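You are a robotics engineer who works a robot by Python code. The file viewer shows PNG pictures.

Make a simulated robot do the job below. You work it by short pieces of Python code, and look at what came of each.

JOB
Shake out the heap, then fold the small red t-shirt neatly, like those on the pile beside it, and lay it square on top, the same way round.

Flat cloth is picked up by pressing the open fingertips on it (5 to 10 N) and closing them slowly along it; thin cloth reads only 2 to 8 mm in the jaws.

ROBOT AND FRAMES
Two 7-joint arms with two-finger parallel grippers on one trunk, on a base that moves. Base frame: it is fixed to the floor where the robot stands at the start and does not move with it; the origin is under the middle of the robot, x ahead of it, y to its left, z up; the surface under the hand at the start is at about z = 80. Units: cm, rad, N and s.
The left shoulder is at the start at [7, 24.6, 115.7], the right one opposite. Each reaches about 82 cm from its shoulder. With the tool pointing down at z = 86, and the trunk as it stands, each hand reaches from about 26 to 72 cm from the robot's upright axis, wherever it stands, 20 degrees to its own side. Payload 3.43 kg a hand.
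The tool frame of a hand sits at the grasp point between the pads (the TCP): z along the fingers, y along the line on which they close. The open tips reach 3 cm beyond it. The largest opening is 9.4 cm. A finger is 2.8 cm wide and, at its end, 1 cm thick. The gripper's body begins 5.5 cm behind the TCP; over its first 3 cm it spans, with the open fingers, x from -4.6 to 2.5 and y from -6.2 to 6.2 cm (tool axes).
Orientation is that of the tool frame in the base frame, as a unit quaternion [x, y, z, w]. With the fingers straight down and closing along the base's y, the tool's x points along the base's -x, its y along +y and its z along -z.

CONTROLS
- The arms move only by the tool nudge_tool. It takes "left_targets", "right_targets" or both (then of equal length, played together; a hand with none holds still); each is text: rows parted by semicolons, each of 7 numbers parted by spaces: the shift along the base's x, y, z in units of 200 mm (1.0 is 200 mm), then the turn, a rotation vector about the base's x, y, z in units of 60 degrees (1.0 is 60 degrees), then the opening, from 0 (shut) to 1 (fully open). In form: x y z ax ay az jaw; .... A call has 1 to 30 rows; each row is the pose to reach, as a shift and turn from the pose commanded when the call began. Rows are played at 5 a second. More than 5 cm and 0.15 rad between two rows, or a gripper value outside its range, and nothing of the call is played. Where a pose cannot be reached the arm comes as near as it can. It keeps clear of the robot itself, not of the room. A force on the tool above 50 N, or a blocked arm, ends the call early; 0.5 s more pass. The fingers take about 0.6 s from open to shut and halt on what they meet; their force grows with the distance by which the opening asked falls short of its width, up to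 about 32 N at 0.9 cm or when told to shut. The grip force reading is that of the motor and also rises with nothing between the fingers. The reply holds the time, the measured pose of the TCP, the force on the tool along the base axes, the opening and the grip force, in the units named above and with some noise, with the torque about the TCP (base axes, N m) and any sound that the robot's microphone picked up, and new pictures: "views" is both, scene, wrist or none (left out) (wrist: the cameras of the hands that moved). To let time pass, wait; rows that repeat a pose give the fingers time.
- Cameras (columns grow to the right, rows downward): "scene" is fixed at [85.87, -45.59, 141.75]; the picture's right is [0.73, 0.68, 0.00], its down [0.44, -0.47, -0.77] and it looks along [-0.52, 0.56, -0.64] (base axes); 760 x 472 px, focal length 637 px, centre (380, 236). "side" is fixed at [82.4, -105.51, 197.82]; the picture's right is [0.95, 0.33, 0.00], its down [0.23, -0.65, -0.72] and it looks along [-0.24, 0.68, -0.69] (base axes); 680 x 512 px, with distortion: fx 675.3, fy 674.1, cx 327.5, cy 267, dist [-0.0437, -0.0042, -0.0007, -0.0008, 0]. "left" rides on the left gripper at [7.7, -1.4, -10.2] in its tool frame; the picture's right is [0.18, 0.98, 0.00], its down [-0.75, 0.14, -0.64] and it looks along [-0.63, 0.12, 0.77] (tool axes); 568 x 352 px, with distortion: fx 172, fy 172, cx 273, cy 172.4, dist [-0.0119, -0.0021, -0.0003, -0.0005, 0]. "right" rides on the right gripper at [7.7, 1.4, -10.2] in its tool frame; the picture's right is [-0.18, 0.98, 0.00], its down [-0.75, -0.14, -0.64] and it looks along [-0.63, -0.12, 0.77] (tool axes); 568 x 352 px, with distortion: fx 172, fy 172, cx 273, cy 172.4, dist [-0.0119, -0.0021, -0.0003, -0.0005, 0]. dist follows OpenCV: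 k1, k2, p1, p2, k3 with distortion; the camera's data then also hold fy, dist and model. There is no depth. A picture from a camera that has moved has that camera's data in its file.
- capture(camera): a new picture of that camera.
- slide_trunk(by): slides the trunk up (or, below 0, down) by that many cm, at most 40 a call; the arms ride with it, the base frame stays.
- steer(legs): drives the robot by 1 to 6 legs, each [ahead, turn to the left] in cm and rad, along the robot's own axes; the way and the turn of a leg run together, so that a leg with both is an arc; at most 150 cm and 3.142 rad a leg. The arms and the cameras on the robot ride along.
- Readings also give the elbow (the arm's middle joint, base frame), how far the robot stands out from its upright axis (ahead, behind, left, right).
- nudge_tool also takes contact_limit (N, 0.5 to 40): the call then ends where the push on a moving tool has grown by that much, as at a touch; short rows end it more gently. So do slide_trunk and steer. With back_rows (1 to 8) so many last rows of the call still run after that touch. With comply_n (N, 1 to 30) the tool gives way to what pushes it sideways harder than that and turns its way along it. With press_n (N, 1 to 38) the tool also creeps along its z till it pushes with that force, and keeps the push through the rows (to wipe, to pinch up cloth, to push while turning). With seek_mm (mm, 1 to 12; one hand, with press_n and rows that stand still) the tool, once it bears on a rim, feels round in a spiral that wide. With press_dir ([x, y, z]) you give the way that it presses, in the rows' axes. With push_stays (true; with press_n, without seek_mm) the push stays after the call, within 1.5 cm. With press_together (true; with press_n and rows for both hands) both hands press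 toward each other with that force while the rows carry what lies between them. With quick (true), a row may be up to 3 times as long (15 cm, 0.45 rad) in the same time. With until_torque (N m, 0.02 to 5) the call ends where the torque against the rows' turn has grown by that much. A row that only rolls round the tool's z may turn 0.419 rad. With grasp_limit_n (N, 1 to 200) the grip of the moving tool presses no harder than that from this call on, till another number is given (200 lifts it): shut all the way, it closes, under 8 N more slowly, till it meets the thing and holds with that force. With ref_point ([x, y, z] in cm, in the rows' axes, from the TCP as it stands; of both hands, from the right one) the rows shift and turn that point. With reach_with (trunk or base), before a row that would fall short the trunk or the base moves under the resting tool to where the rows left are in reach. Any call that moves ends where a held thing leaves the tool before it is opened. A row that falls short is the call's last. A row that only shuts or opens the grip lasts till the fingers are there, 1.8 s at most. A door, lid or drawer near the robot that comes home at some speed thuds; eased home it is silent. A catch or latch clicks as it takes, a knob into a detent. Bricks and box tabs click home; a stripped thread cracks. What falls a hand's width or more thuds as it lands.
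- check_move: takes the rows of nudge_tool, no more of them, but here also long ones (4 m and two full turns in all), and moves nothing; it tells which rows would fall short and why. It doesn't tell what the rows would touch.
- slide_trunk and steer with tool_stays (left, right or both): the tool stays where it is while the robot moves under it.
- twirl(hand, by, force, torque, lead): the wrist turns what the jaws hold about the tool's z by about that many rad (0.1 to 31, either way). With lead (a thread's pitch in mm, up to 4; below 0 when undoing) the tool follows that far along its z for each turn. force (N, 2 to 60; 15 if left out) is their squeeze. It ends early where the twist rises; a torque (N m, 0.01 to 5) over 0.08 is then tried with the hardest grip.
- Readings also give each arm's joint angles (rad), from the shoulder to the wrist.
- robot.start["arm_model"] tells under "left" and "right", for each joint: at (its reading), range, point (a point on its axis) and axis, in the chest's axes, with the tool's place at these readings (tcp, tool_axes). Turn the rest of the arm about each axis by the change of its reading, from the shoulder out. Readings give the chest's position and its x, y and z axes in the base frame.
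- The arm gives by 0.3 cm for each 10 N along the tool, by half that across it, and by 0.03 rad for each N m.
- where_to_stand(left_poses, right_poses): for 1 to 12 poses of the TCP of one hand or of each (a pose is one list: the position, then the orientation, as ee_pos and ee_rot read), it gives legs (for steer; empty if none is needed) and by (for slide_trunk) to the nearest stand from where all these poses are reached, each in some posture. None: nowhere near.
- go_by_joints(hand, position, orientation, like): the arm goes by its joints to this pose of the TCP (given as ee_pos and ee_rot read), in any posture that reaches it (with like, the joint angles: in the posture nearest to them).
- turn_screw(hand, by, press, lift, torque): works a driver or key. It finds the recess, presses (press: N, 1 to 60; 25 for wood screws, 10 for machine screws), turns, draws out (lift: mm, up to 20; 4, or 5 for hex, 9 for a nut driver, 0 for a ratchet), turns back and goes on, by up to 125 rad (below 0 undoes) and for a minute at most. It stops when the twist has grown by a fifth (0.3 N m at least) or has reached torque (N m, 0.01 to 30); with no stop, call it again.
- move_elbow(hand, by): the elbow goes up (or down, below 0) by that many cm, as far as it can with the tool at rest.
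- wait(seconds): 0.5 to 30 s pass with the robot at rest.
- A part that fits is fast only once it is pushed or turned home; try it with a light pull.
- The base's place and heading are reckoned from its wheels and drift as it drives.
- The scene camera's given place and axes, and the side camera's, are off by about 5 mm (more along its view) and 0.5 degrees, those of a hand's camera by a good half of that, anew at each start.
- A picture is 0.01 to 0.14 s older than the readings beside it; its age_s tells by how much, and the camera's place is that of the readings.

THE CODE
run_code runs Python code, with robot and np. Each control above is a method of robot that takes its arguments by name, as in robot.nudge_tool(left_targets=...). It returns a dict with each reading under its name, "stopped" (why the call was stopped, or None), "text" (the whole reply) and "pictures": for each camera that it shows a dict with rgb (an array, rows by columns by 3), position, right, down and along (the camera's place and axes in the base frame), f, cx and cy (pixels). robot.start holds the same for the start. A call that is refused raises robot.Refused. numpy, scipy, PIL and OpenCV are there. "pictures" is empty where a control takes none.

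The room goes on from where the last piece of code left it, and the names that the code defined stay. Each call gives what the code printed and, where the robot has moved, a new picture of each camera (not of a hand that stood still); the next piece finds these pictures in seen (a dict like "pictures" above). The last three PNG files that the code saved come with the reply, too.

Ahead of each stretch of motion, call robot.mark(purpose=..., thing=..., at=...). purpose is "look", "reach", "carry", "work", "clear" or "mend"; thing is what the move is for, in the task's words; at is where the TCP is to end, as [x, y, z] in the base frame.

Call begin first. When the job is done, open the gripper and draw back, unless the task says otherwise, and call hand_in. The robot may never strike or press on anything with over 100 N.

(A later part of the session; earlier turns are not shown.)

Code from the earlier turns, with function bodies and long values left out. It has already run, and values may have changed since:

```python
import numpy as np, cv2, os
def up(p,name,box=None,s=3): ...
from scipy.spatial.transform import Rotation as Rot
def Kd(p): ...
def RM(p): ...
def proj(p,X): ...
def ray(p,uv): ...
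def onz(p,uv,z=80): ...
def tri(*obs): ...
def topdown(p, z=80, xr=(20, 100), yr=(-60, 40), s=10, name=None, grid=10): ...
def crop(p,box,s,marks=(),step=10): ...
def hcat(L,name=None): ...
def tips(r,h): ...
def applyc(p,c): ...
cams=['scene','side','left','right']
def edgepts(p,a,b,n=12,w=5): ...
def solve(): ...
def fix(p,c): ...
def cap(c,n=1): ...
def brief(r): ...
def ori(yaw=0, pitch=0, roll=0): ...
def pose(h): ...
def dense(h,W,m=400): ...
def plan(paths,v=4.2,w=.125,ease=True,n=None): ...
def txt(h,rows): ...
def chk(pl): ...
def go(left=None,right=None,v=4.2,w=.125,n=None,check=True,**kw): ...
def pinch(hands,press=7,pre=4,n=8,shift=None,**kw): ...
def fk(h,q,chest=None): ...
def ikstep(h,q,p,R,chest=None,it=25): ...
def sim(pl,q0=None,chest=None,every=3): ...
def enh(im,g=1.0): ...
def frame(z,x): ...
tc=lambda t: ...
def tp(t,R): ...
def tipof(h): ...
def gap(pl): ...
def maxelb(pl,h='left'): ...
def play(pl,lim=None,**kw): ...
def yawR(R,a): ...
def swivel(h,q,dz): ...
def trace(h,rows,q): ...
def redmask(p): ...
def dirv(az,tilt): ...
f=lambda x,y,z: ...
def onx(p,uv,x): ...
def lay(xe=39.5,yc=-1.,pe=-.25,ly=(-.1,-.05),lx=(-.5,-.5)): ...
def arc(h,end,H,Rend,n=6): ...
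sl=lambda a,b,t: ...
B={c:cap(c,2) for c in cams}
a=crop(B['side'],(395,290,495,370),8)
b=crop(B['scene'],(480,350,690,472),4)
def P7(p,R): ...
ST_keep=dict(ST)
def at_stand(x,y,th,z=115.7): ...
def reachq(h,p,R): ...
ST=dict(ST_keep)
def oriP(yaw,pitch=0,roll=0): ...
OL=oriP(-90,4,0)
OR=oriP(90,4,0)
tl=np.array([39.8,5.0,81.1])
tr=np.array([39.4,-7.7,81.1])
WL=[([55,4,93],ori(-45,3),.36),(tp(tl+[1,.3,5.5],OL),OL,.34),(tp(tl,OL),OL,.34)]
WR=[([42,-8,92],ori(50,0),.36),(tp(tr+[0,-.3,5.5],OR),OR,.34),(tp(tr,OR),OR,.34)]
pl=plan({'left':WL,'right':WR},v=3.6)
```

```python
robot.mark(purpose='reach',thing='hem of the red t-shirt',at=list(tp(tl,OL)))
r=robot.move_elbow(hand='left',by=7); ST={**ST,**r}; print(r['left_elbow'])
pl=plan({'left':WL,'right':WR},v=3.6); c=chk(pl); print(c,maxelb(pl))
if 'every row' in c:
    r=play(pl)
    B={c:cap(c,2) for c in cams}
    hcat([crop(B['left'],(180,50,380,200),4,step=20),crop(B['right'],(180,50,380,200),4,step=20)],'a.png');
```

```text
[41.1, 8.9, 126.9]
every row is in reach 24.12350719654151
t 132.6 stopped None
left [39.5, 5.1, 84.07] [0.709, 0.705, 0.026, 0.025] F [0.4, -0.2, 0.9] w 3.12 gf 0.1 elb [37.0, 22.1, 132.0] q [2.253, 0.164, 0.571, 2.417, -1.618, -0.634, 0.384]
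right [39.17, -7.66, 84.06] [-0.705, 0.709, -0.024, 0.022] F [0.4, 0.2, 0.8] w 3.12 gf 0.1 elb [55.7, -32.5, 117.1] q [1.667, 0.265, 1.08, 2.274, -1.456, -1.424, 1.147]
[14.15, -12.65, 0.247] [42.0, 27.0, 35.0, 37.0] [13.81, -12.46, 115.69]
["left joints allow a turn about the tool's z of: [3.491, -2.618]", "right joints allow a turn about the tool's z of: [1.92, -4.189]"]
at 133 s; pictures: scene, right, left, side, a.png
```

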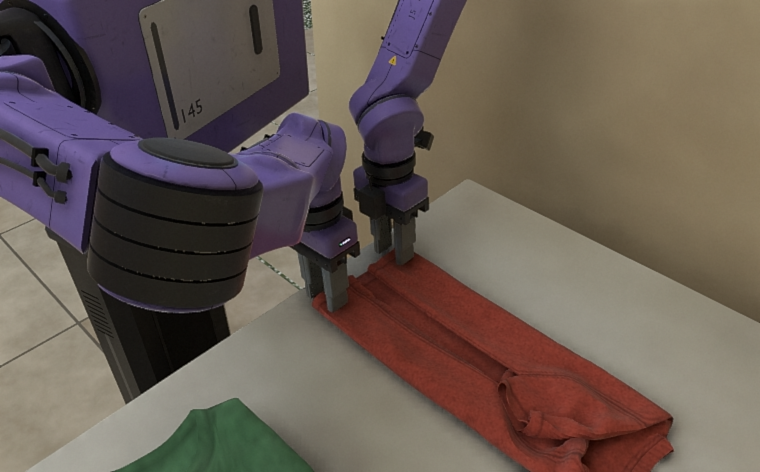

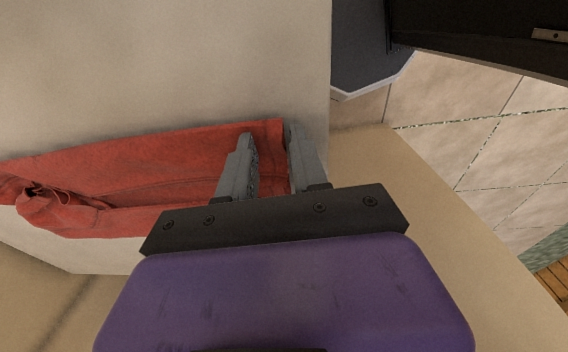

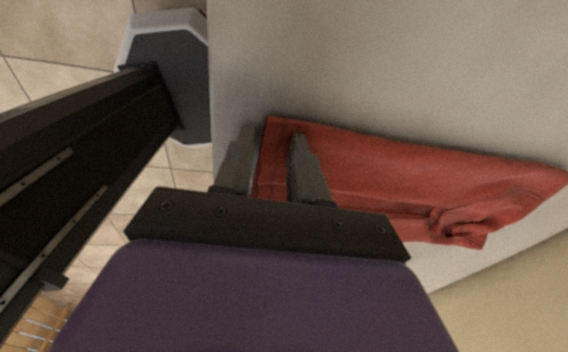

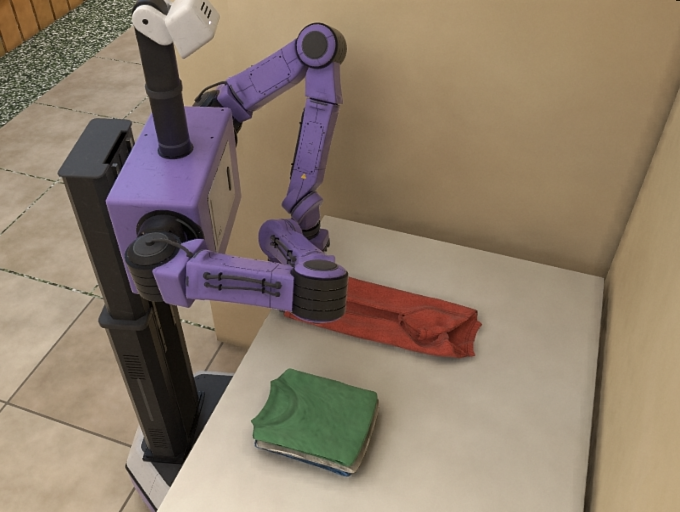

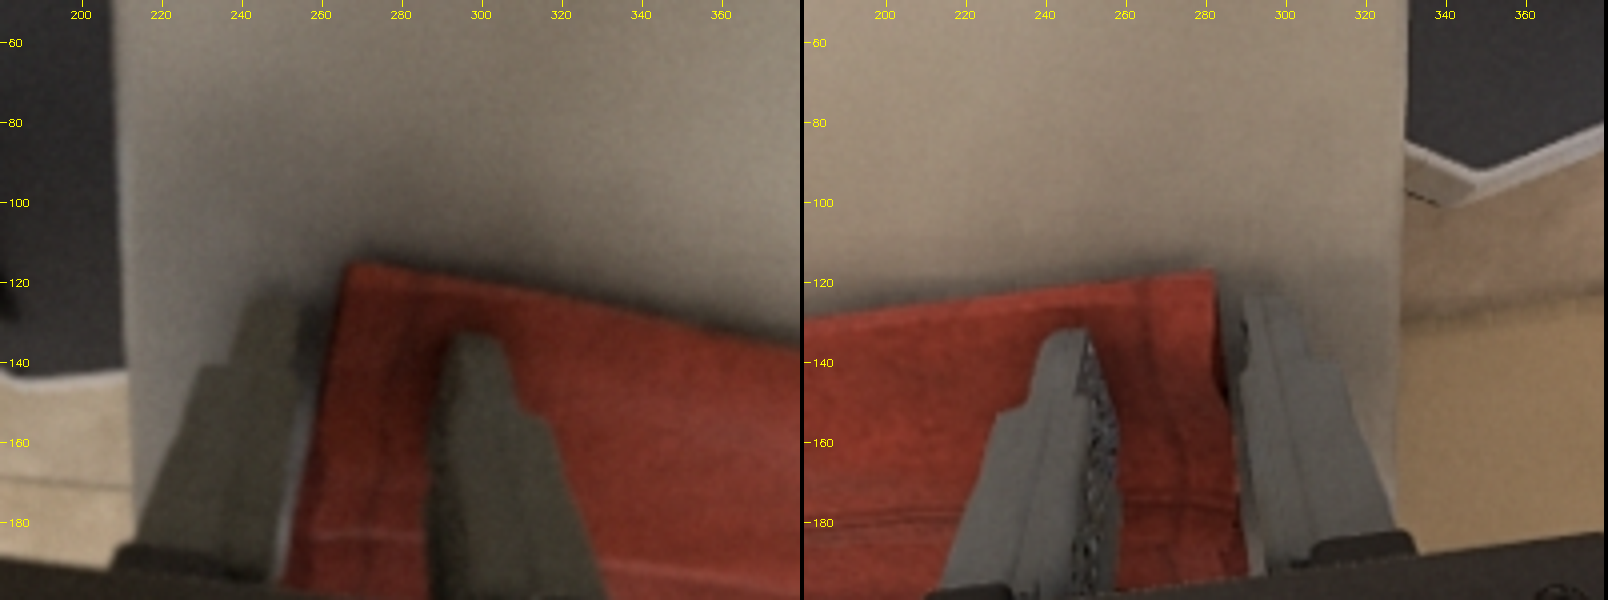

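```python
r=pinch(['left','right'],6.5,pre=4,n=5,shift={'left':[1.3,0,0],'right':[1.3,0,0]})
print(tipof('left'),tipof('right'))
B={c:cap(c,2) for c in cams}
hcat([crop(B['left'],(220,80,340,200),6,step=20),crop(B['right'],(210,80,330,200),6,step=20)],'a.png');
```

```text
t 135.1 stopped None
left [40.87, 5.09, 83.5] [0.709, 0.705, 0.028, 0.025] F [-1.1, 0.2, 6.7] w 0.28 gf 24.5 elb [37.4, 21.8, 131.4] q [2.232, 0.152, 0.564, 2.365, -1.587, -0.62, 0.33]
right [40.45, -7.65, 83.39] [0.707, -0.706, 0.022, -0.023] F [-0.8, 0.5, 4.8] w 0.32 gf 23.1 elb [55.7, -33.1, 116.8] q [1.66, 0.288, 1.065, 2.246, -1.473, -1.4, 1.086]
[14.15, -12.65, 0.247] [42.0, 27.0, 35.0, 38.0] [13.74, -12.49, 115.7]
["left joints allow a turn about the tool's z of: [3.316, -2.618]", "right joints allow a turn about the tool's z of: [1.92, -4.014]"]
[41.09461156  5.10207653 80.50844458] [40.640886   -7.64562293 80.39608227]
at 135 s; pictures: scene, right, left, side, a.png
```

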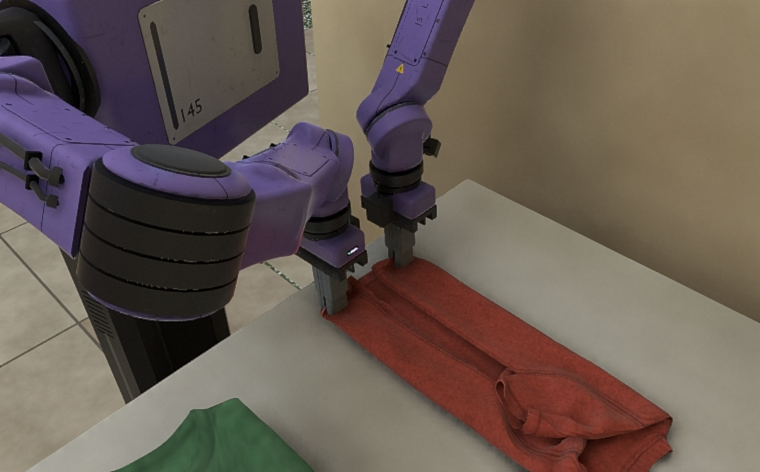

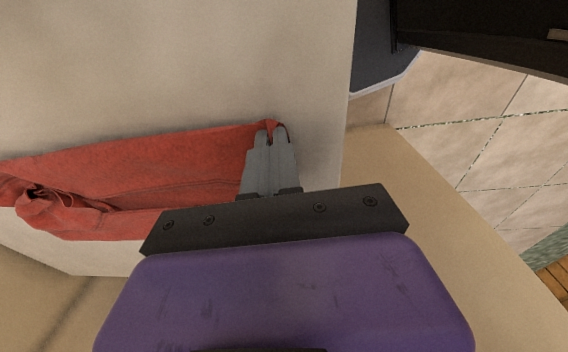

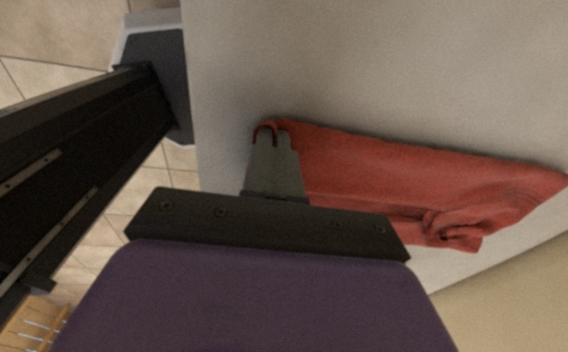

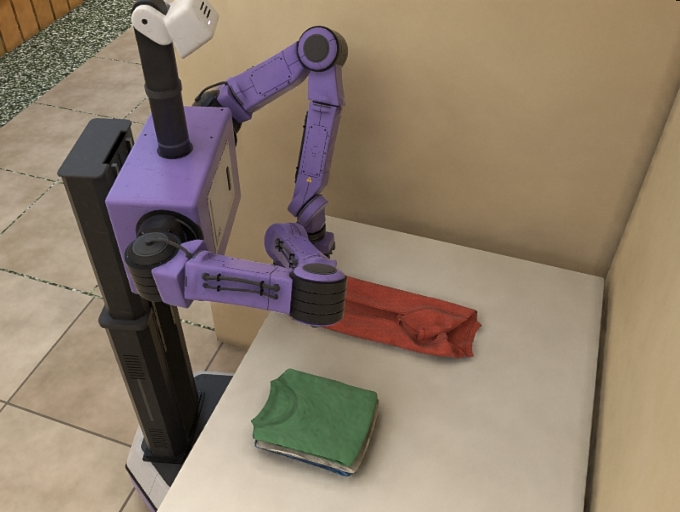

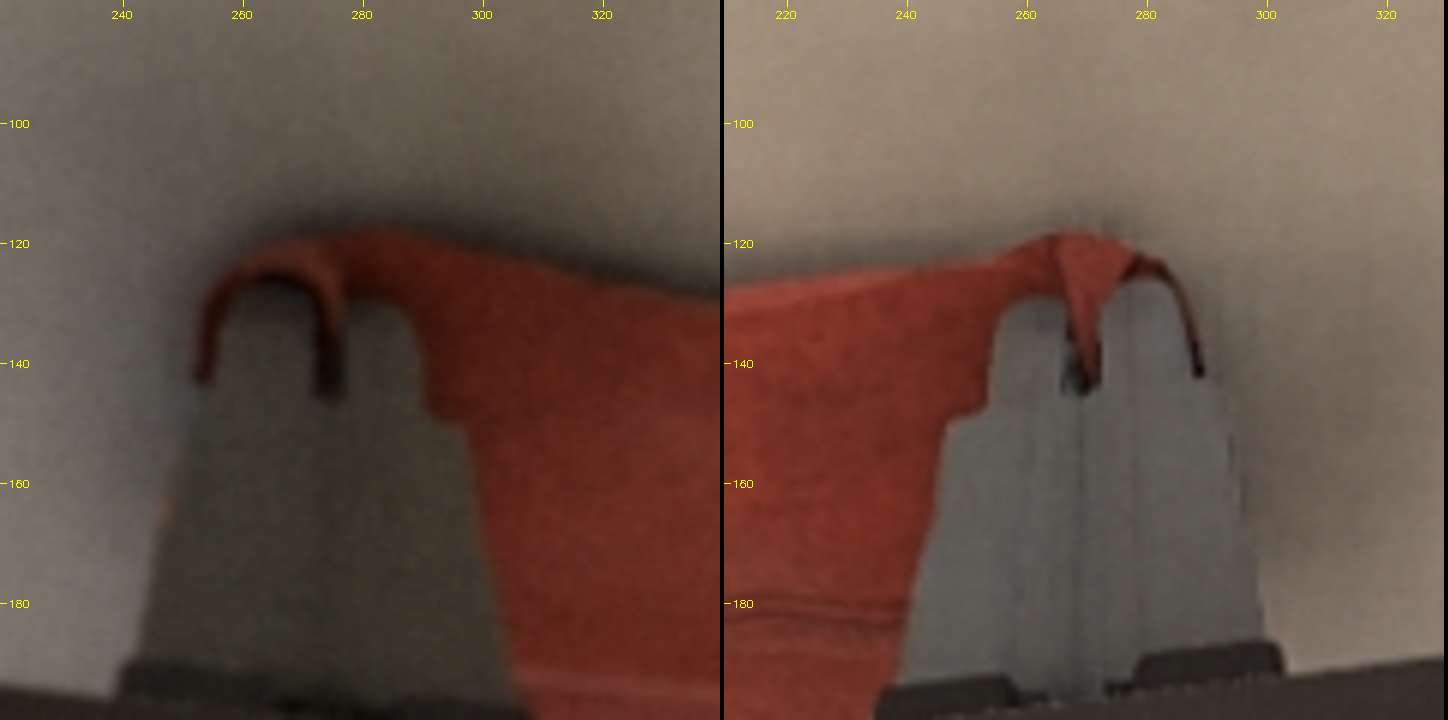

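```python
EL=oriP(-90,-12,0); ER=oriP(90,-12,0)
endL=np.array([78.2,4.6,82.6]); endR=np.array([77.3,-8.4,82.6])
AL=arc('left',endL,13.5,EL,n=8); AR=arc('right',endR,13.5,ER,n=8)
pl=plan({'left':AL[:4],'right':AR[:4]},v=2.8); c=chk(pl); print(c,maxelb(pl),len(pl['left']))
robot.mark(purpose='work',thing='fold the hem of the red t-shirt up to the shoulders',at=list(AL[-1][0]))
if 'every row' in c: r=play(pl)
```

```text
every row is in reach 26.10247022411687 11
t 137.9 stopped None
left [59.89, 4.85, 97.86] [0.706, 0.707, -0.025, -0.022] F [-0.8, -1.2, 0.7] w 0.28 gf 24.7 elb [37.1, 23.6, 130.9] q [2.196, 0.236, 0.841, 1.625, -0.48, -1.333, -0.482]
right [59.26, -8.07, 97.76] [0.707, -0.706, -0.026, 0.023] F [-0.1, 1.0, 0.2] w 0.28 gf 22.5 elb [54.4, -40.7, 122.0] q [1.845, 0.552, 1.299, 1.826, -0.798, -1.674, 0.394]
[14.15, -12.65, 0.247] [56.0, 27.0, 36.0, 44.0] [13.85, -12.48, 115.72]
["left joints allow a turn about the tool's z of: [3.491, -2.793]", "right joints allow a turn about the tool's z of: [3.665, -4.014]"]
at 138 s; pictures: scene, right, left, side
```

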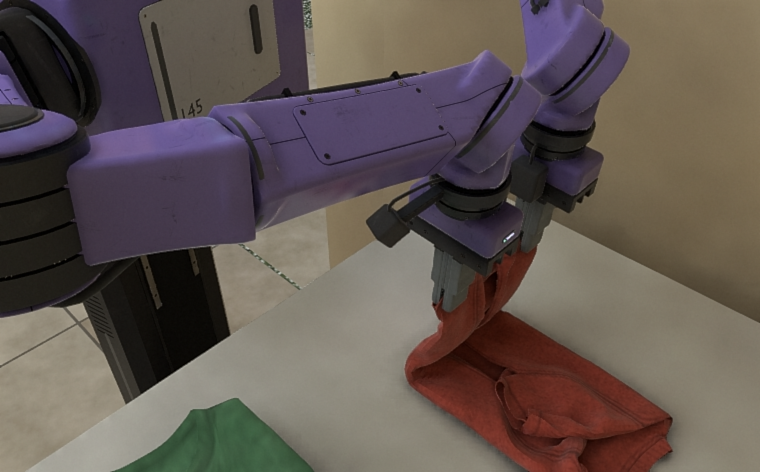

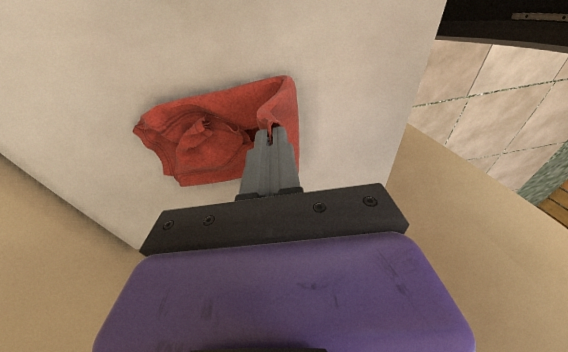

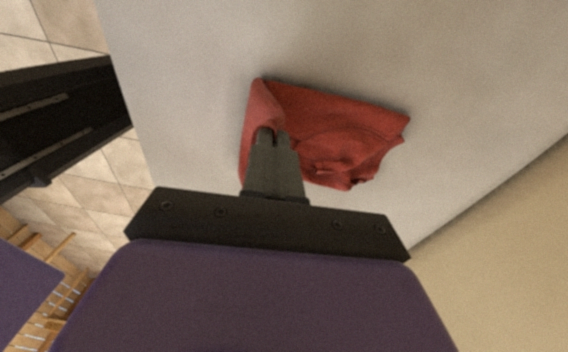

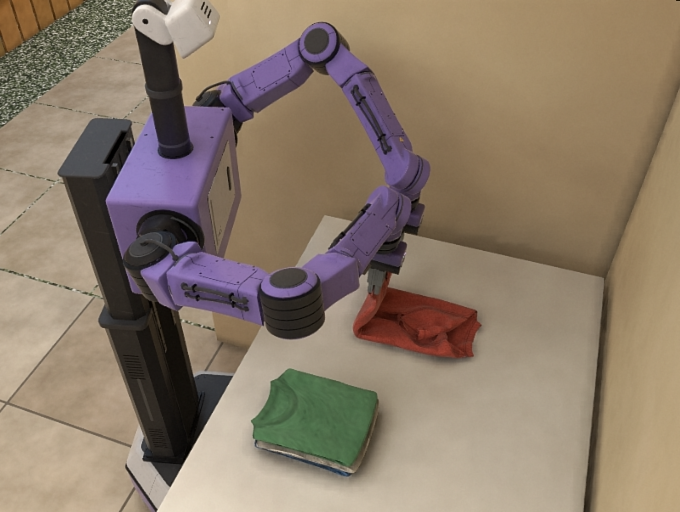

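```python
r=robot.steer(legs=[[10,-0.06]]); ST={**ST,**r}; brief(r); print(tipof('left'),tipof('right'))
B={c:cap(c,2) for c in cams}
hcat([topdown(B[c],81,(54,88),(-16,14),16,grid=2) for c in ('side','left','right')],'a.png')
hcat([crop(B['scene'],(590,230,700,330),6,proj(B['scene'],tips(ST,'left'))),crop(B['scene'],(500,290,620,400),6,proj(B['scene'],tips(ST,'right')))],'b.png');
```

```text
t 139.9 stopped None
left [70.69, 4.16, 97.99] [0.727, 0.685, -0.024, -0.024] F [-0.1, -0.8, 1.1] w 0.28 gf 25.2 elb [49.2, 24.2, 130.9] q [2.196, 0.234, 0.841, 1.62, -0.475, -1.34, -0.482]
right [69.28, -8.7, 97.82] [-0.685, 0.728, 0.027, -0.021] F [-0.6, 0.7, -0.3] w 0.28 gf 22.5 elb [62.5, -41.0, 122.0] q [1.845, 0.552, 1.299, 1.824, -0.798, -1.674, 0.394]
[23.38, -10.02, 0.182] [56.0, 27.0, 36.0, 44.0] [23.61, -10.3, 115.73]
[70.48644932  4.16605462 94.99691957] [69.07737879 -8.66838598 94.82701734]
at 140 s; pictures: scene, right, left, side, a.png, b.png
```

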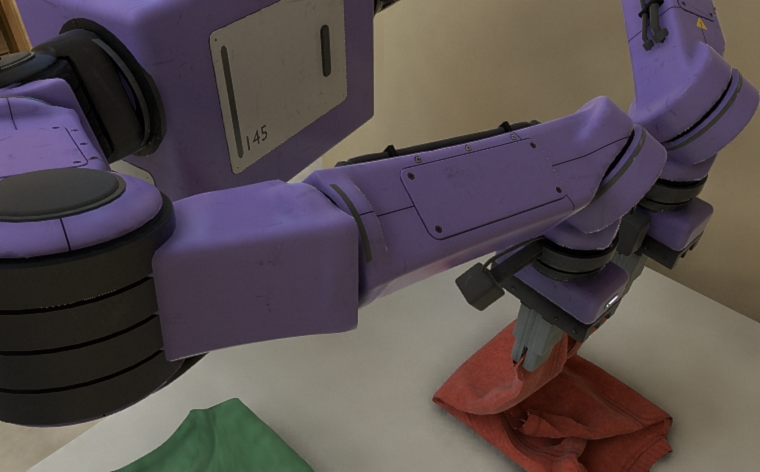

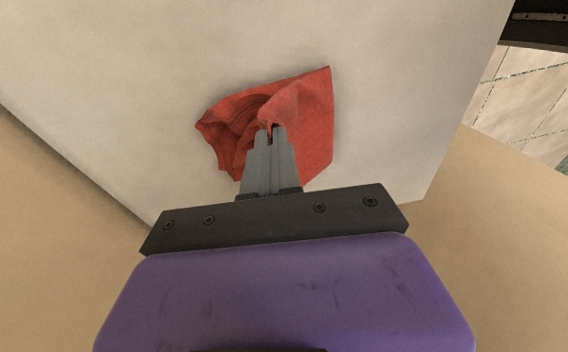

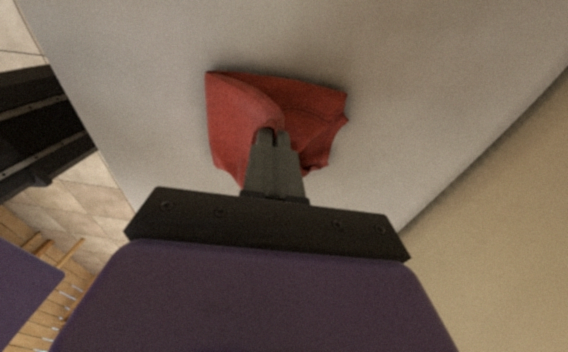

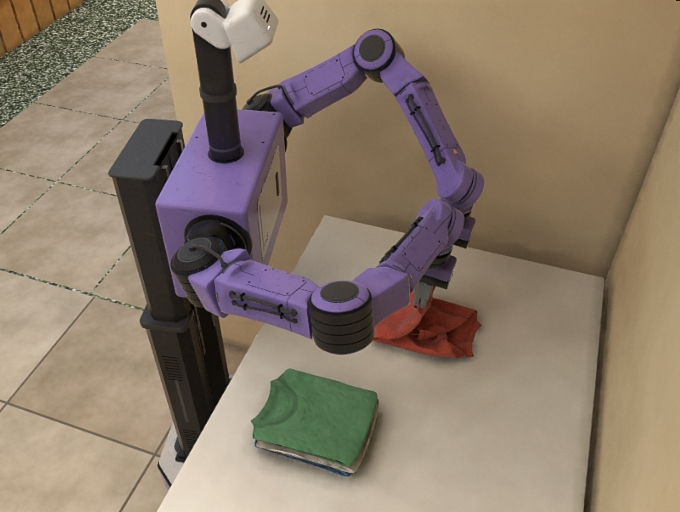

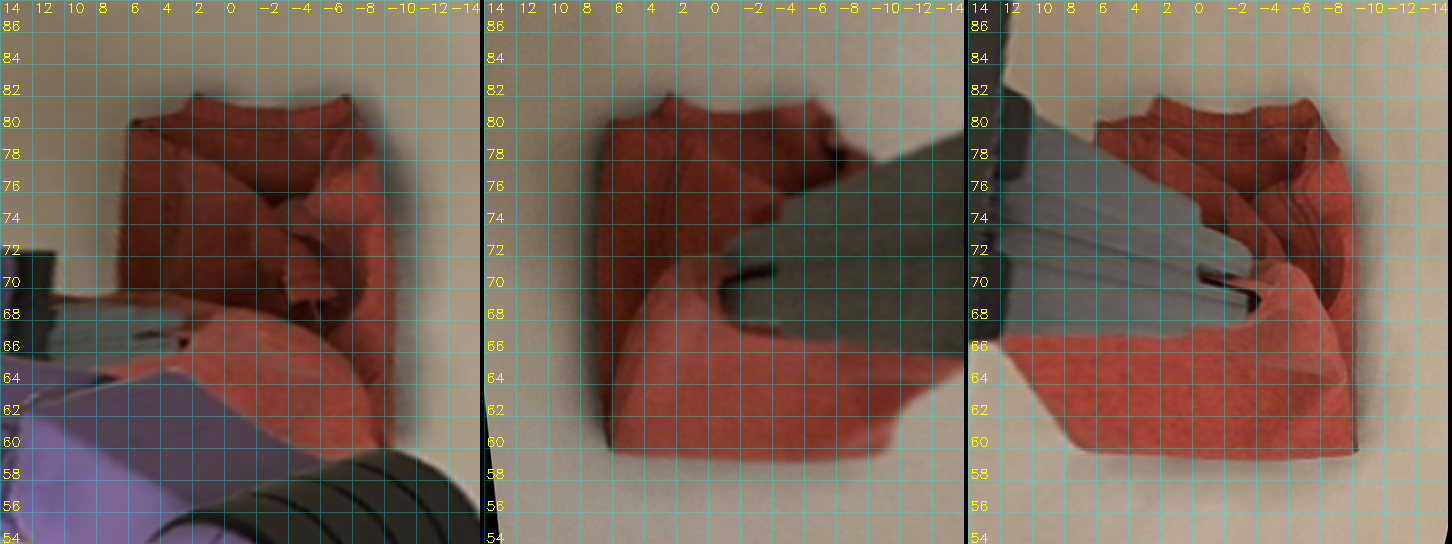

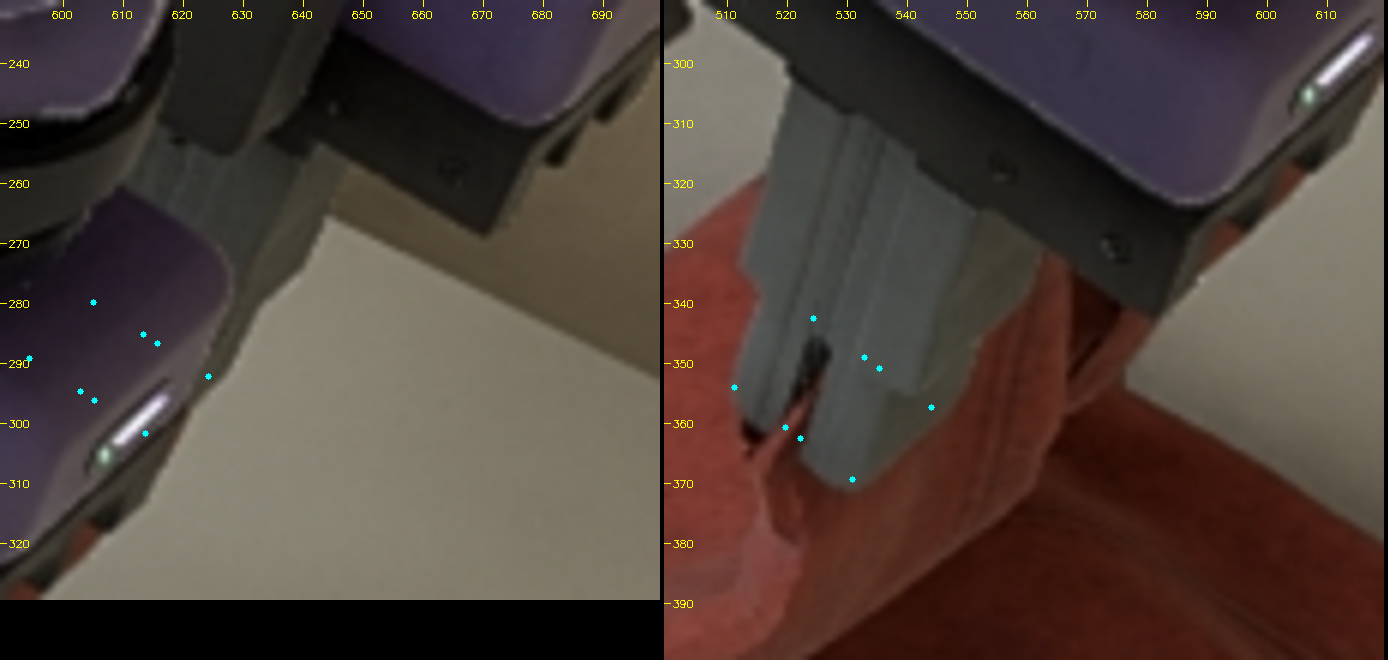

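```python
endL=np.array([77.9,4.5,82.6]); endR=np.array([77.0,-8.5,82.8])
M1=oriP(-92,-7,0);M2=oriP(88,-7,0)
WL=[(tp([74.3,4.3,90.8],M1),M1,0),(tp([77,4.4,86],EL),EL,0),(tp(endL,EL),EL,0)]
WR=[(tp([73.3,-8.6,90.8],M2),M2,0),(tp([76.1,-8.5,86.1],ER),ER,0),(tp(endR,ER),ER,0)]
pl=plan({'left':WL,'right':WR},v=2.4); c=chk(pl); print(c,maxelb(pl),len(pl['left']))
if 'every row' in c:
    r=play(pl)
    B={c:cap(c,2) for c in cams}
    hcat([topdown(B[c],81.5,(54,88),(-16,14),16,grid=2) for c in ('side','left','right')],'a.png')
    hcat([crop(B['left'],(120,70,340,200),4,step=20),crop(B['right'],(210,70,430,200),4,step=20)],'b.png');
```

```text
every row is in reach 23.786871633584536 8
t 142.2 stopped None
left [78.64, 4.52, 85.46] [0.704, 0.702, -0.075, -0.073] F [0.3, 0.0, 1.4] w 0.28 gf 24.3 elb [54.9, 17.6, 118.0] q [1.719, -0.031, 0.78, 0.906, -0.349, -1.508, -0.66]
right [77.71, -8.47, 85.69] [0.704, -0.703, -0.073, 0.073] F [-0.1, 0.9, 0.4] w 0.28 gf 22.7 elb [64.2, -35.4, 114.1] q [1.541, 0.363, 1.274, 1.269, -0.827, -1.637, -0.04]
[23.38, -10.02, 0.182] [67.0, 27.0, 31.0, 40.0] [23.73, -10.28, 115.78]
["left joints allow a turn about the tool's z of: [2.618, -4.014]", "right joints allow a turn about the tool's z of: [3.84, -3.142]"]
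at 143 s; pictures: scene, right, left, side, a.png, b.png
```

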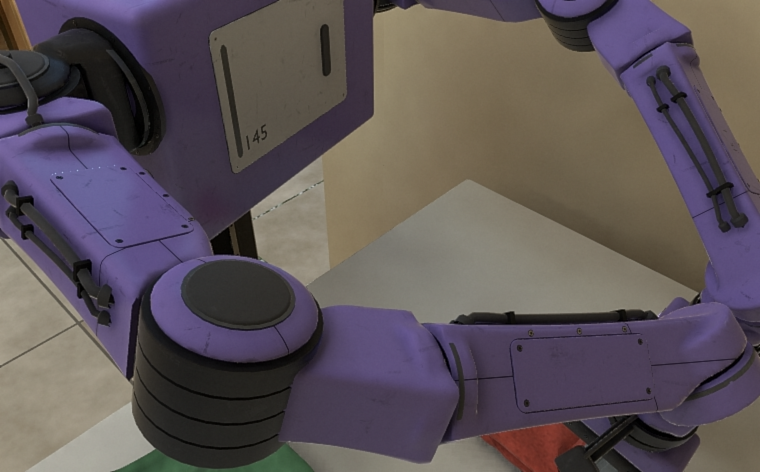

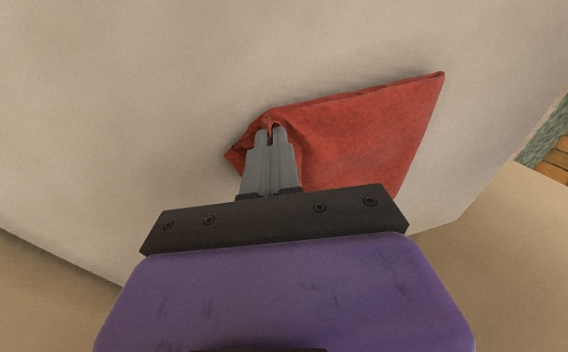

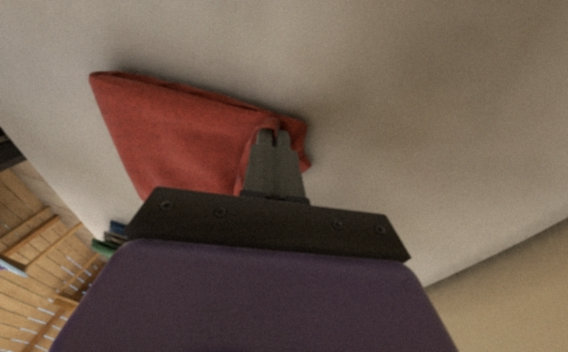

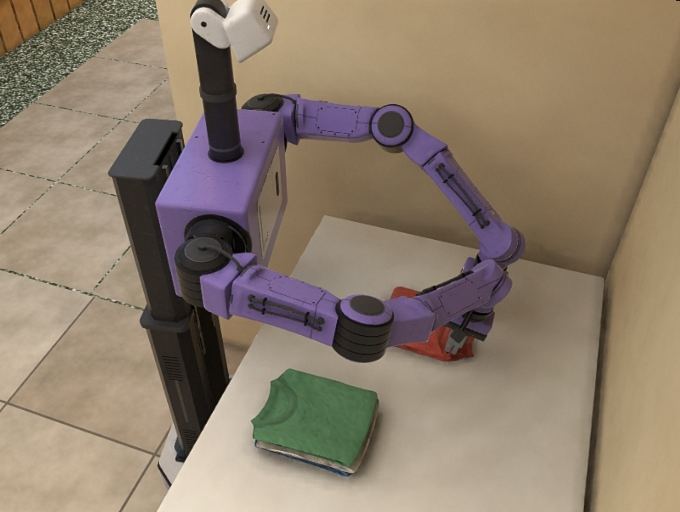

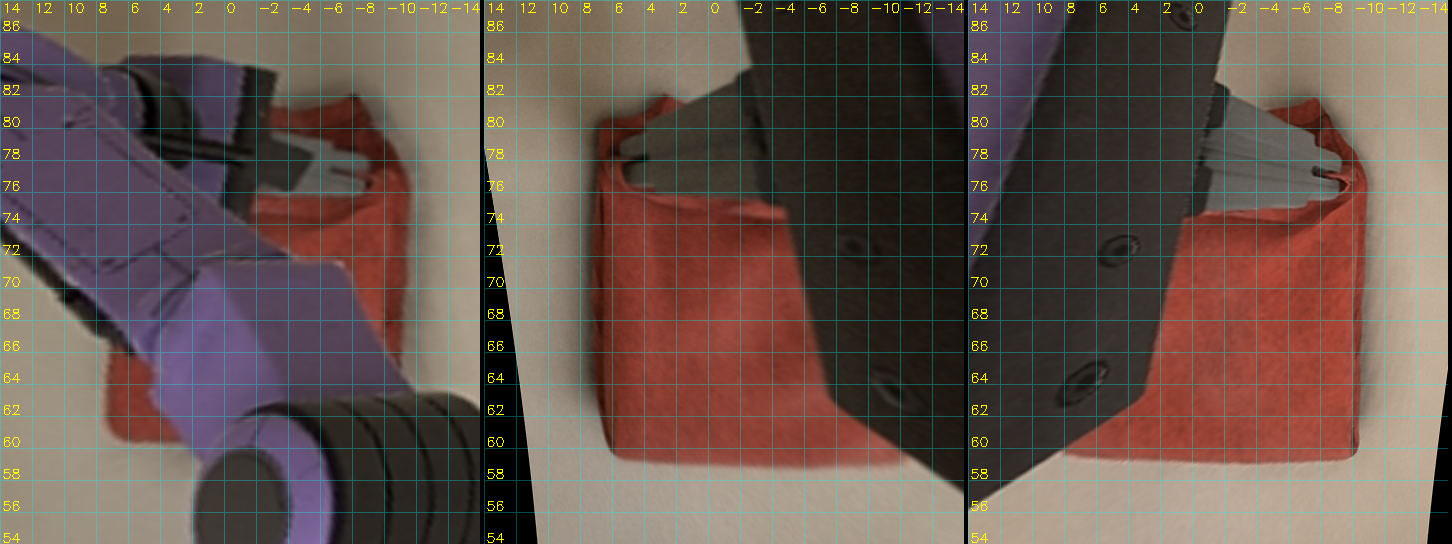

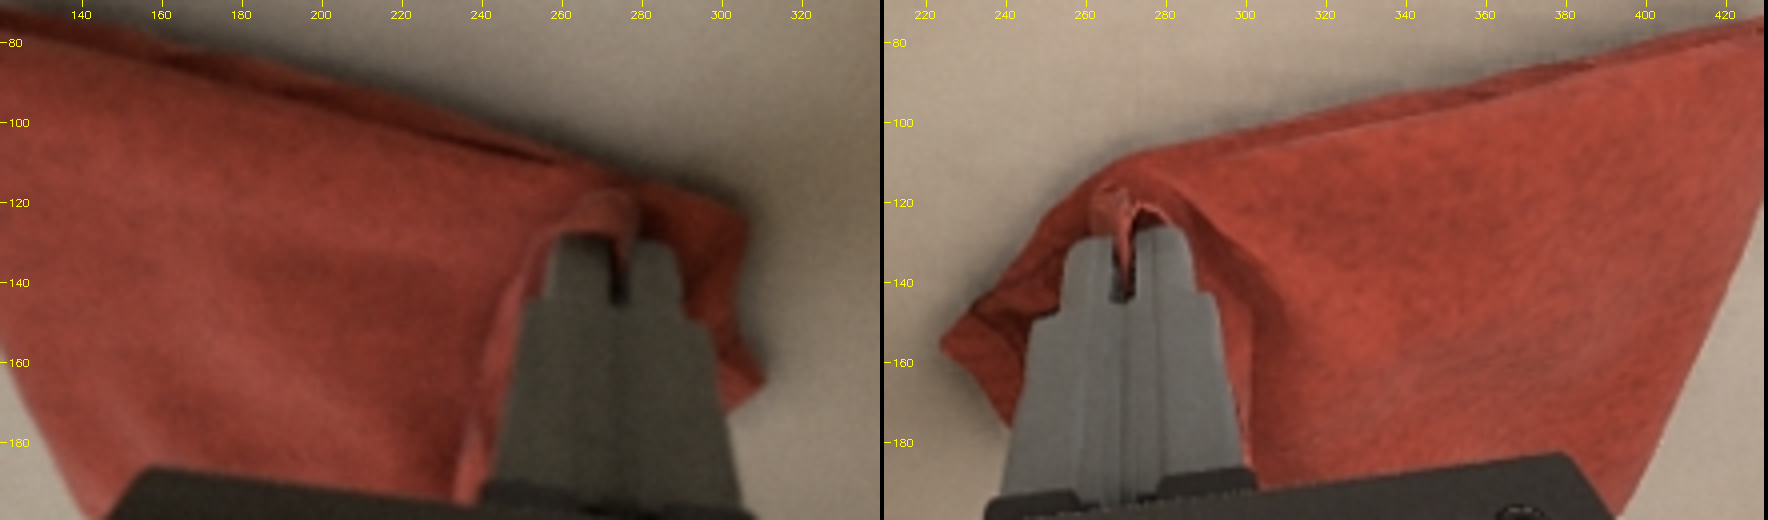

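```python
pL,RL=pose('left');pR,RR=pose('right')
seq=[([0,0,-.3],0.),([.8,0,-.4],.2),([1.8,0,0],.2),([2.7,0,1.5],.22),([2.6,0,3.8],.35),([2.0,0,5],.5)]
pl={'left':[(pL+np.array(d_),RL,j) for d_,j in seq],'right':[(pR+np.array(d_),RR,j) for d_,j in seq]}
c=chk(pl);print(c)
robot.mark(purpose='clear',thing='hem of the red t-shirt',at=list(pL+[2,0,5]))
if 'every row' in c:
    r=play(pl)
    B={c:cap(c,3) for c in cams}
    hcat([topdown(B[c],81.5,(54,88),(-16,14),16,grid=2) for c in ('side','left','right')],'a.png')
    hcat([crop(B['left'],(150,50,330,190),5,step=20),crop(B['right'],(210,50,390,190),5,step=20)],'b.png');
```

```text
every row is in reach
t 144.5 stopped None
left [80.66, 4.5, 90.46] [0.704, 0.702, -0.076, -0.076] F [0.6, -0.5, 0.7] w 4.72 gf 0.1 elb [54.9, 16.4, 119.0] q [1.759, -0.07, 0.806, 0.782, -0.243, -1.684, -0.635]
right [79.77, -8.54, 90.66] [0.704, -0.703, -0.074, 0.074] F [0.0, 1.2, 0.2] w 4.72 gf 0.1 elb [64.2, -35.0, 116.2] q [1.62, 0.347, 1.3, 1.208, -0.71, -1.761, -0.031]
[23.38, -10.02, 0.182] [69.0, 27.0, 31.0, 39.0] [23.76, -10.3, 115.63]
["left joints allow a turn about the tool's z of: [2.618, -3.84]", "right joints allow a turn about the tool's z of: [3.84, -3.491]"]
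at 145 s; pictures: scene, right, left, side, a.png, b.png
```

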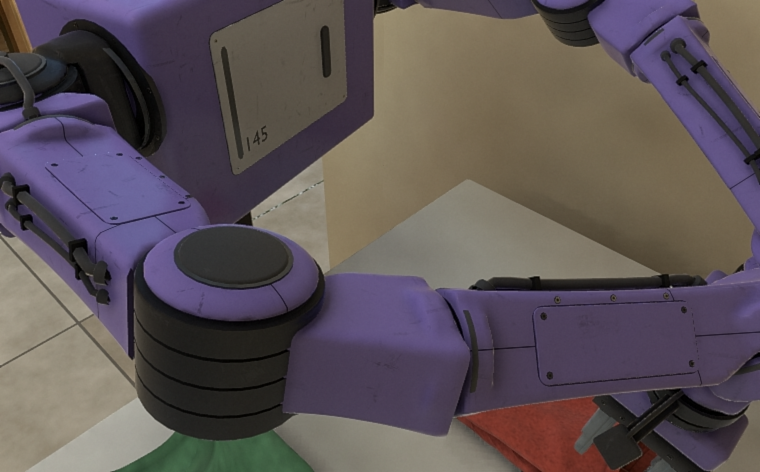

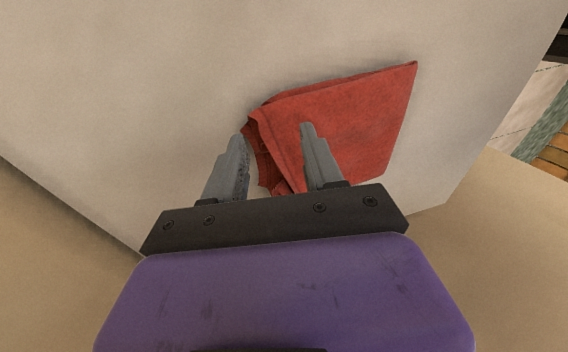

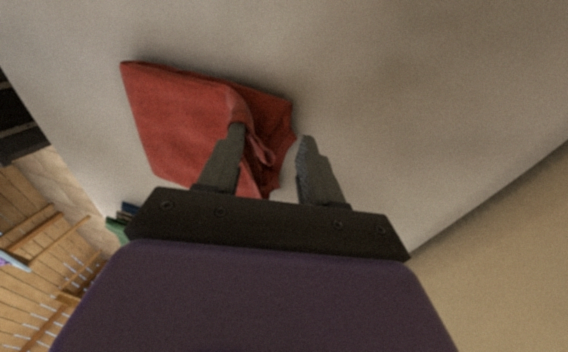

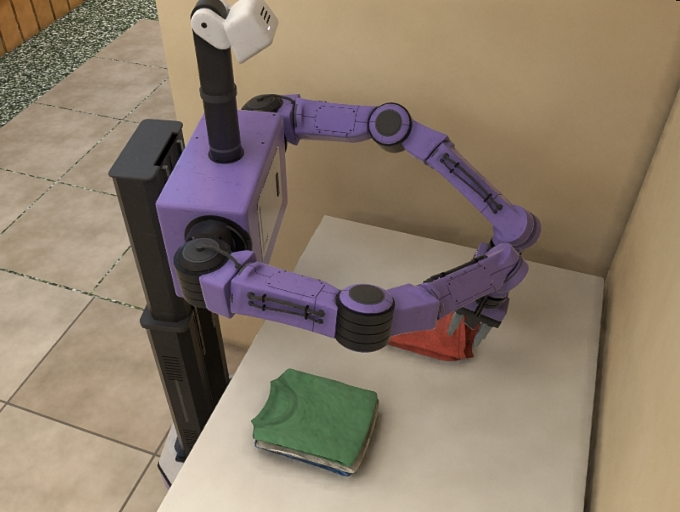

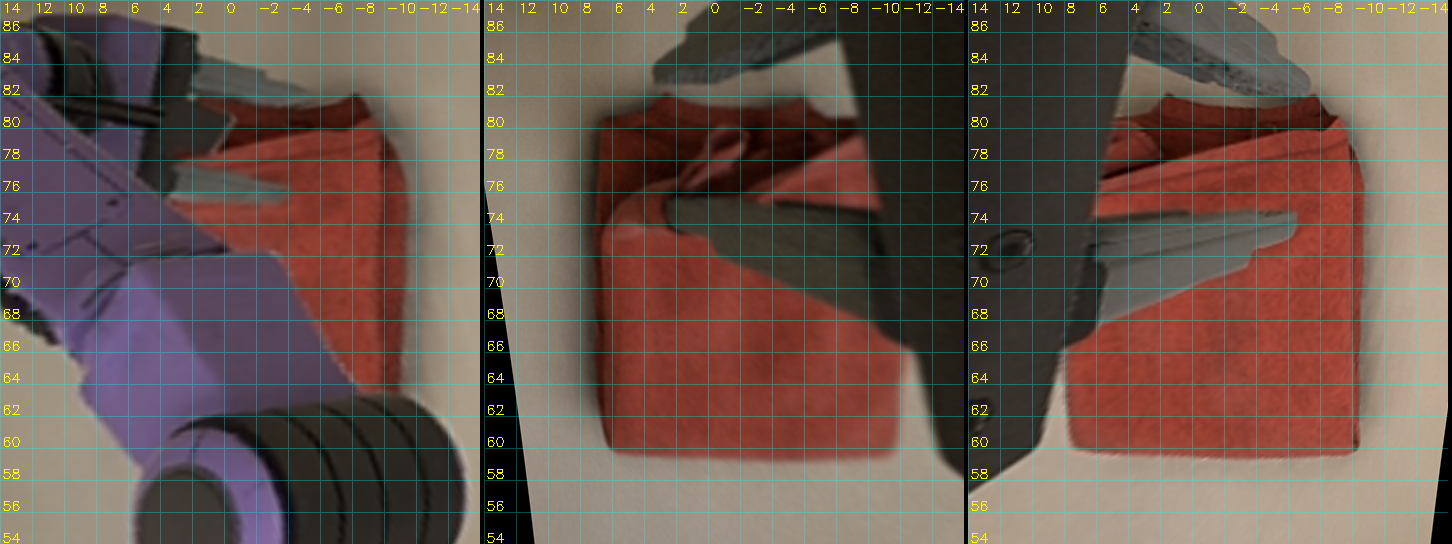

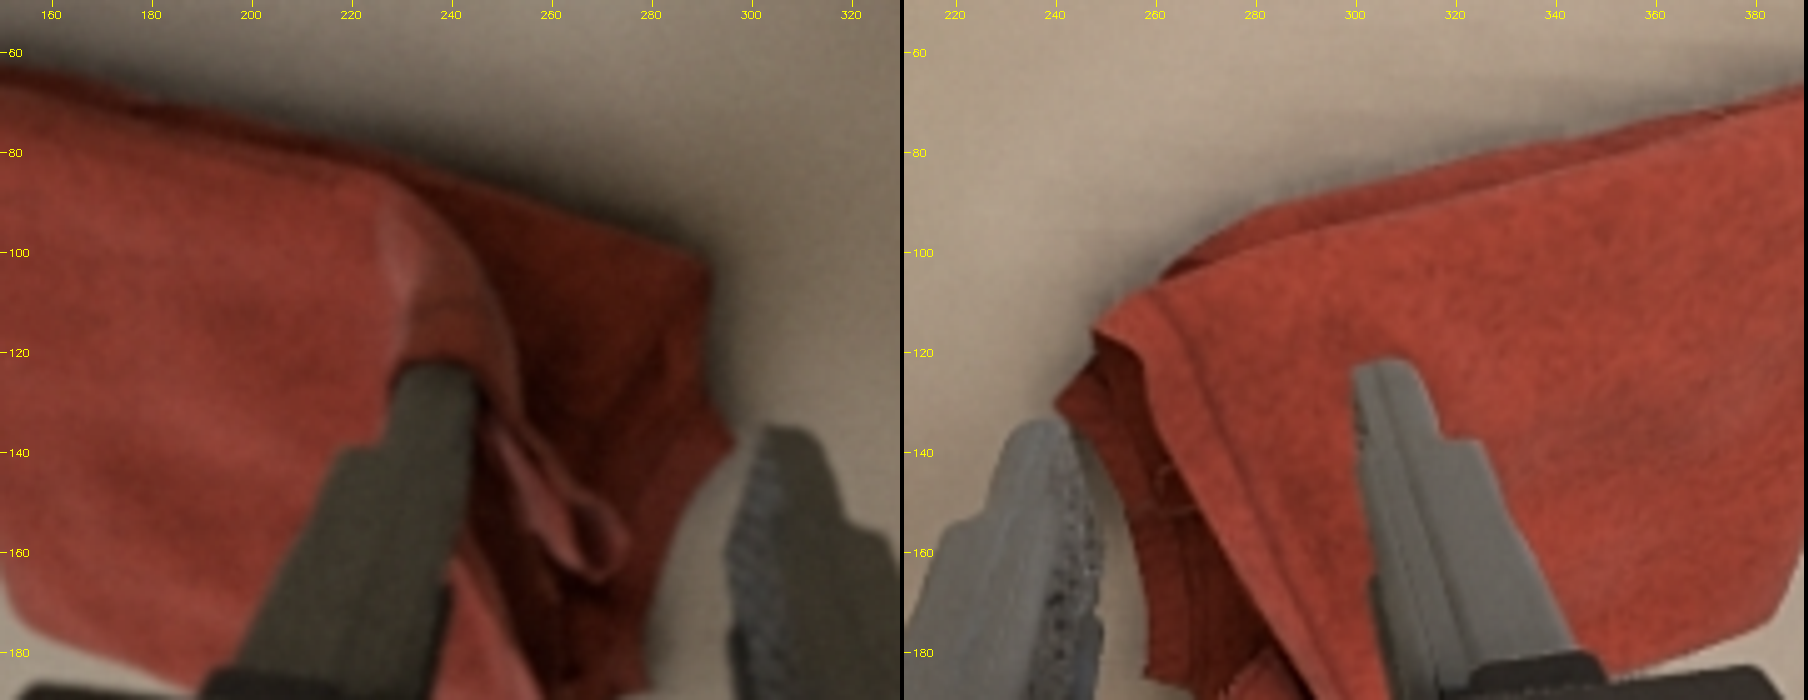

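```python
hcat([crop(B['right'],(250,150,320,205),9),crop(B['side'],(400,280,500,365),8),crop(B['scene'],(520,380,680,472),4)],'a.png')
for u in [(272,160),(250,138),(236,121),(228,88),(258,192)]:
    v=ray(B['left'],u); print(u,[ (onz(B['left'],u,z).round(1).tolist(),proj(B['right'],onz(B['left'],u,z))[0].round(0).tolist()) for z in (83,85,87)])
print(tips(ST,'left').round(1)); print(proj(B['right'],tips(ST,'left')).round(0))
```

```text
(272, 160) [([80.0, -0.3, 83.0], [271.0, 178.0]), ([80.2, 1.1, 85.0], [274.0, 195.0]), ([80.4, 2.5, 87.0], [278.0, 213.0])]
(250, 138) [([76.9, 1.9, 83.0], [294.0, 183.0]), ([77.4, 3.0, 85.0], [295.0, 199.0]), ([77.9, 4.2, 87.0], [297.0, 216.0])]
(236, 121) [([75.0, 3.5, 83.0], [306.0, 187.0]), ([75.8, 4.5, 85.0], [307.0, 202.0]), ([76.5, 5.5, 87.0], [307.0, 218.0])]
(228, 88) [([74.0, 6.8, 83.0], [313.0, 199.0]), ([74.9, 7.4, 85.0], [313.0, 212.0]), ([75.7, 8.0, 87.0], [313.0, 226.0])]
(258, 192) [([79.0, -6.7, 83.0], [268.0, 136.0]), ([79.3, -4.5, 85.0], [273.0, 161.0]), ([79.6, -2.4, 87.0], [278.0, 186.0])]
[[77.7  3.5 88. ]
 [77.7  5.5 88. ]
 [76.7  3.5 88.2]
 [76.7  5.5 88.2]
 [82.3  3.5 87. ]
 [82.3  5.5 87. ]
 [83.3  3.5 86.8]
 [83.3  5.5 86.8]]
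[[301. 218.]
 [302. 227.]
 [308. 217.]
 [309. 226.]
 [266. 222.]
 [269. 230.]
 [258. 223.]
 [262. 230.]]
at 145 s; pictures: none, as the robot has not moved
```

View /workdir/runs/start0/a.png

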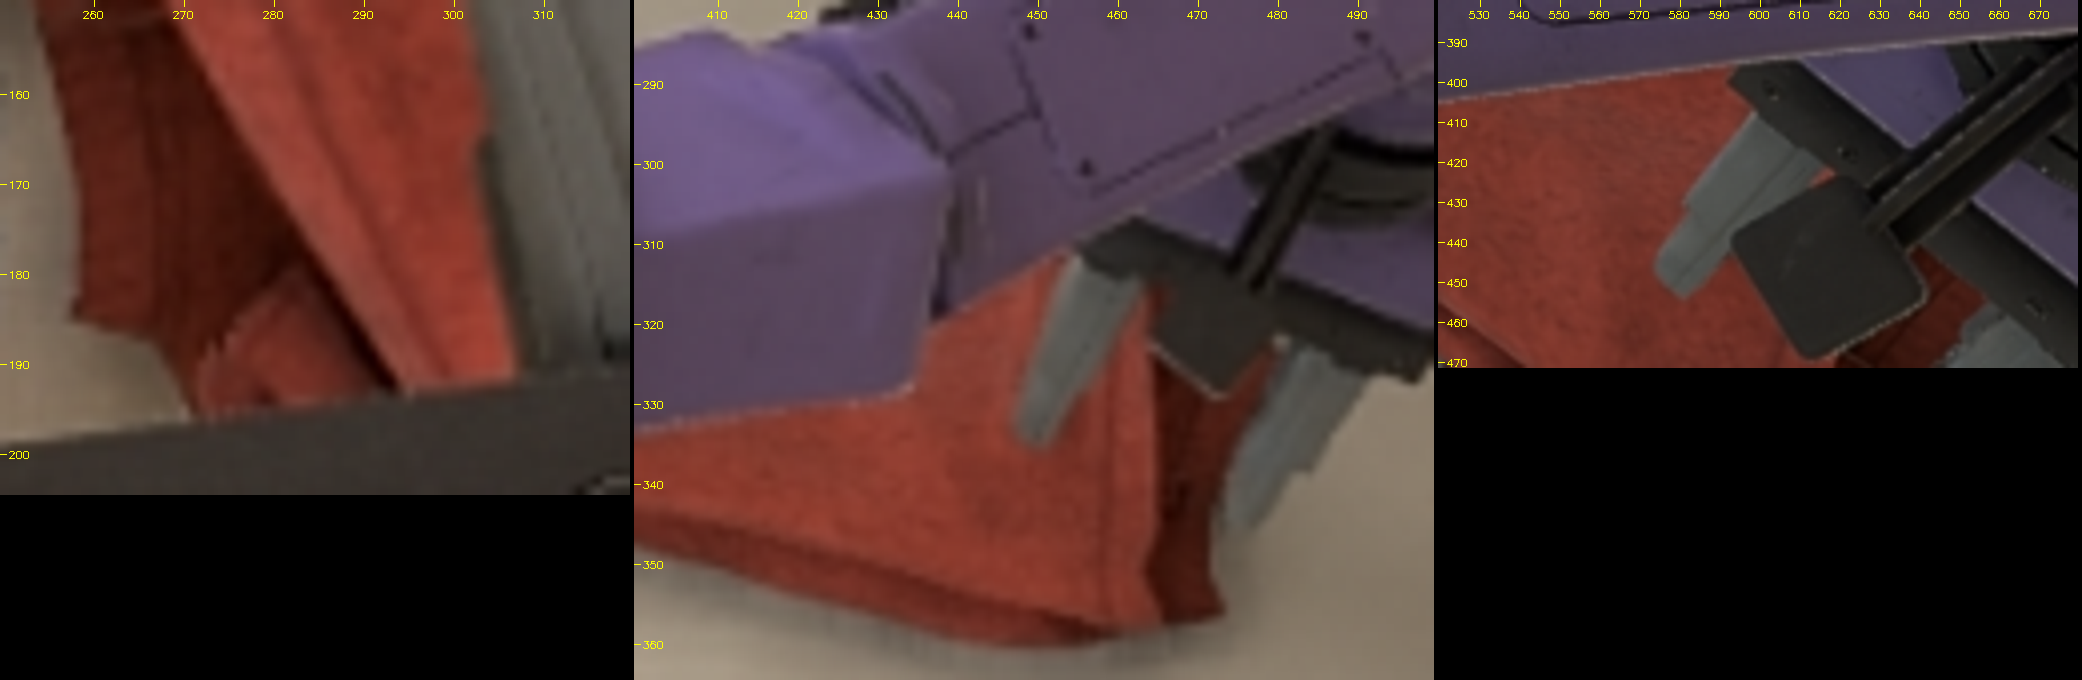

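```python
pL,RL=pose('left'); R2_=oriP(-90,-6,0)
t0=tipof('left')
seq=[([.5,-.2,-1.6],.4),([1.5,-.5,-3.2],.25),([2.8,-.8,-3.8],.12),([4.0,-.9,-3.6],.1),([4.6,-.8,-2.3],.1),([3.6,-.3,-.3],.25),([1.5,0,.7],.42),([.3,.2,.7],.5)]
Rs_=[sl(RL,R2_,t) for t in (.2,.5,.8,1,1,.8,.3,0)]
pl={'left':[(tp(t0+np.array(d_),R),R,j) for (d_,j),R in zip(seq,Rs_)]}
c=chk(pl);print(c)
robot.mark(purpose='mend',thing='left hem corner of the red t-shirt, hooked on a finger',at=list(pl['left'][-1][0]))
if 'every row' in c:
    r=play(pl)
    B={c:cap(c,3) for c in cams}
    hcat([topdown(B[c],81.5,(54,88),(-16,14),16,grid=2) for c in ('side','left','right')],'a.png')
    hcat([crop(B['left'],(150,50,330,190),5,step=20),crop(B['right'],(210,50,390,190),5,step=20)],'b.png');
```

```text
every row is in reach
t 146.7 stopped None
left [80.99, 4.72, 91.2] [0.703, 0.703, -0.073, -0.073] F [0.8, -0.6, 0.7] w 4.64 gf 0.1 elb [54.9, 16.8, 119.0] q [1.751, -0.056, 0.855, 0.77, -0.276, -1.714, -0.616]
right [79.75, -8.51, 90.63] [0.704, -0.703, -0.074, 0.075] F [-0.3, 0.4, -0.1] w 4.72 gf 0.0 elb [64.2, -35.0, 116.2] q [1.616, 0.347, 1.3, 1.206, -0.712, -1.759, -0.033]
[23.38, -10.02, 0.182] [69.0, 27.0, 31.0, 39.0] [23.75, -10.3, 115.71]
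["left joints allow a turn about the tool's z of: [2.618, -3.84]"]
at 147 s; pictures: scene, left, side, a.png, b.png
```

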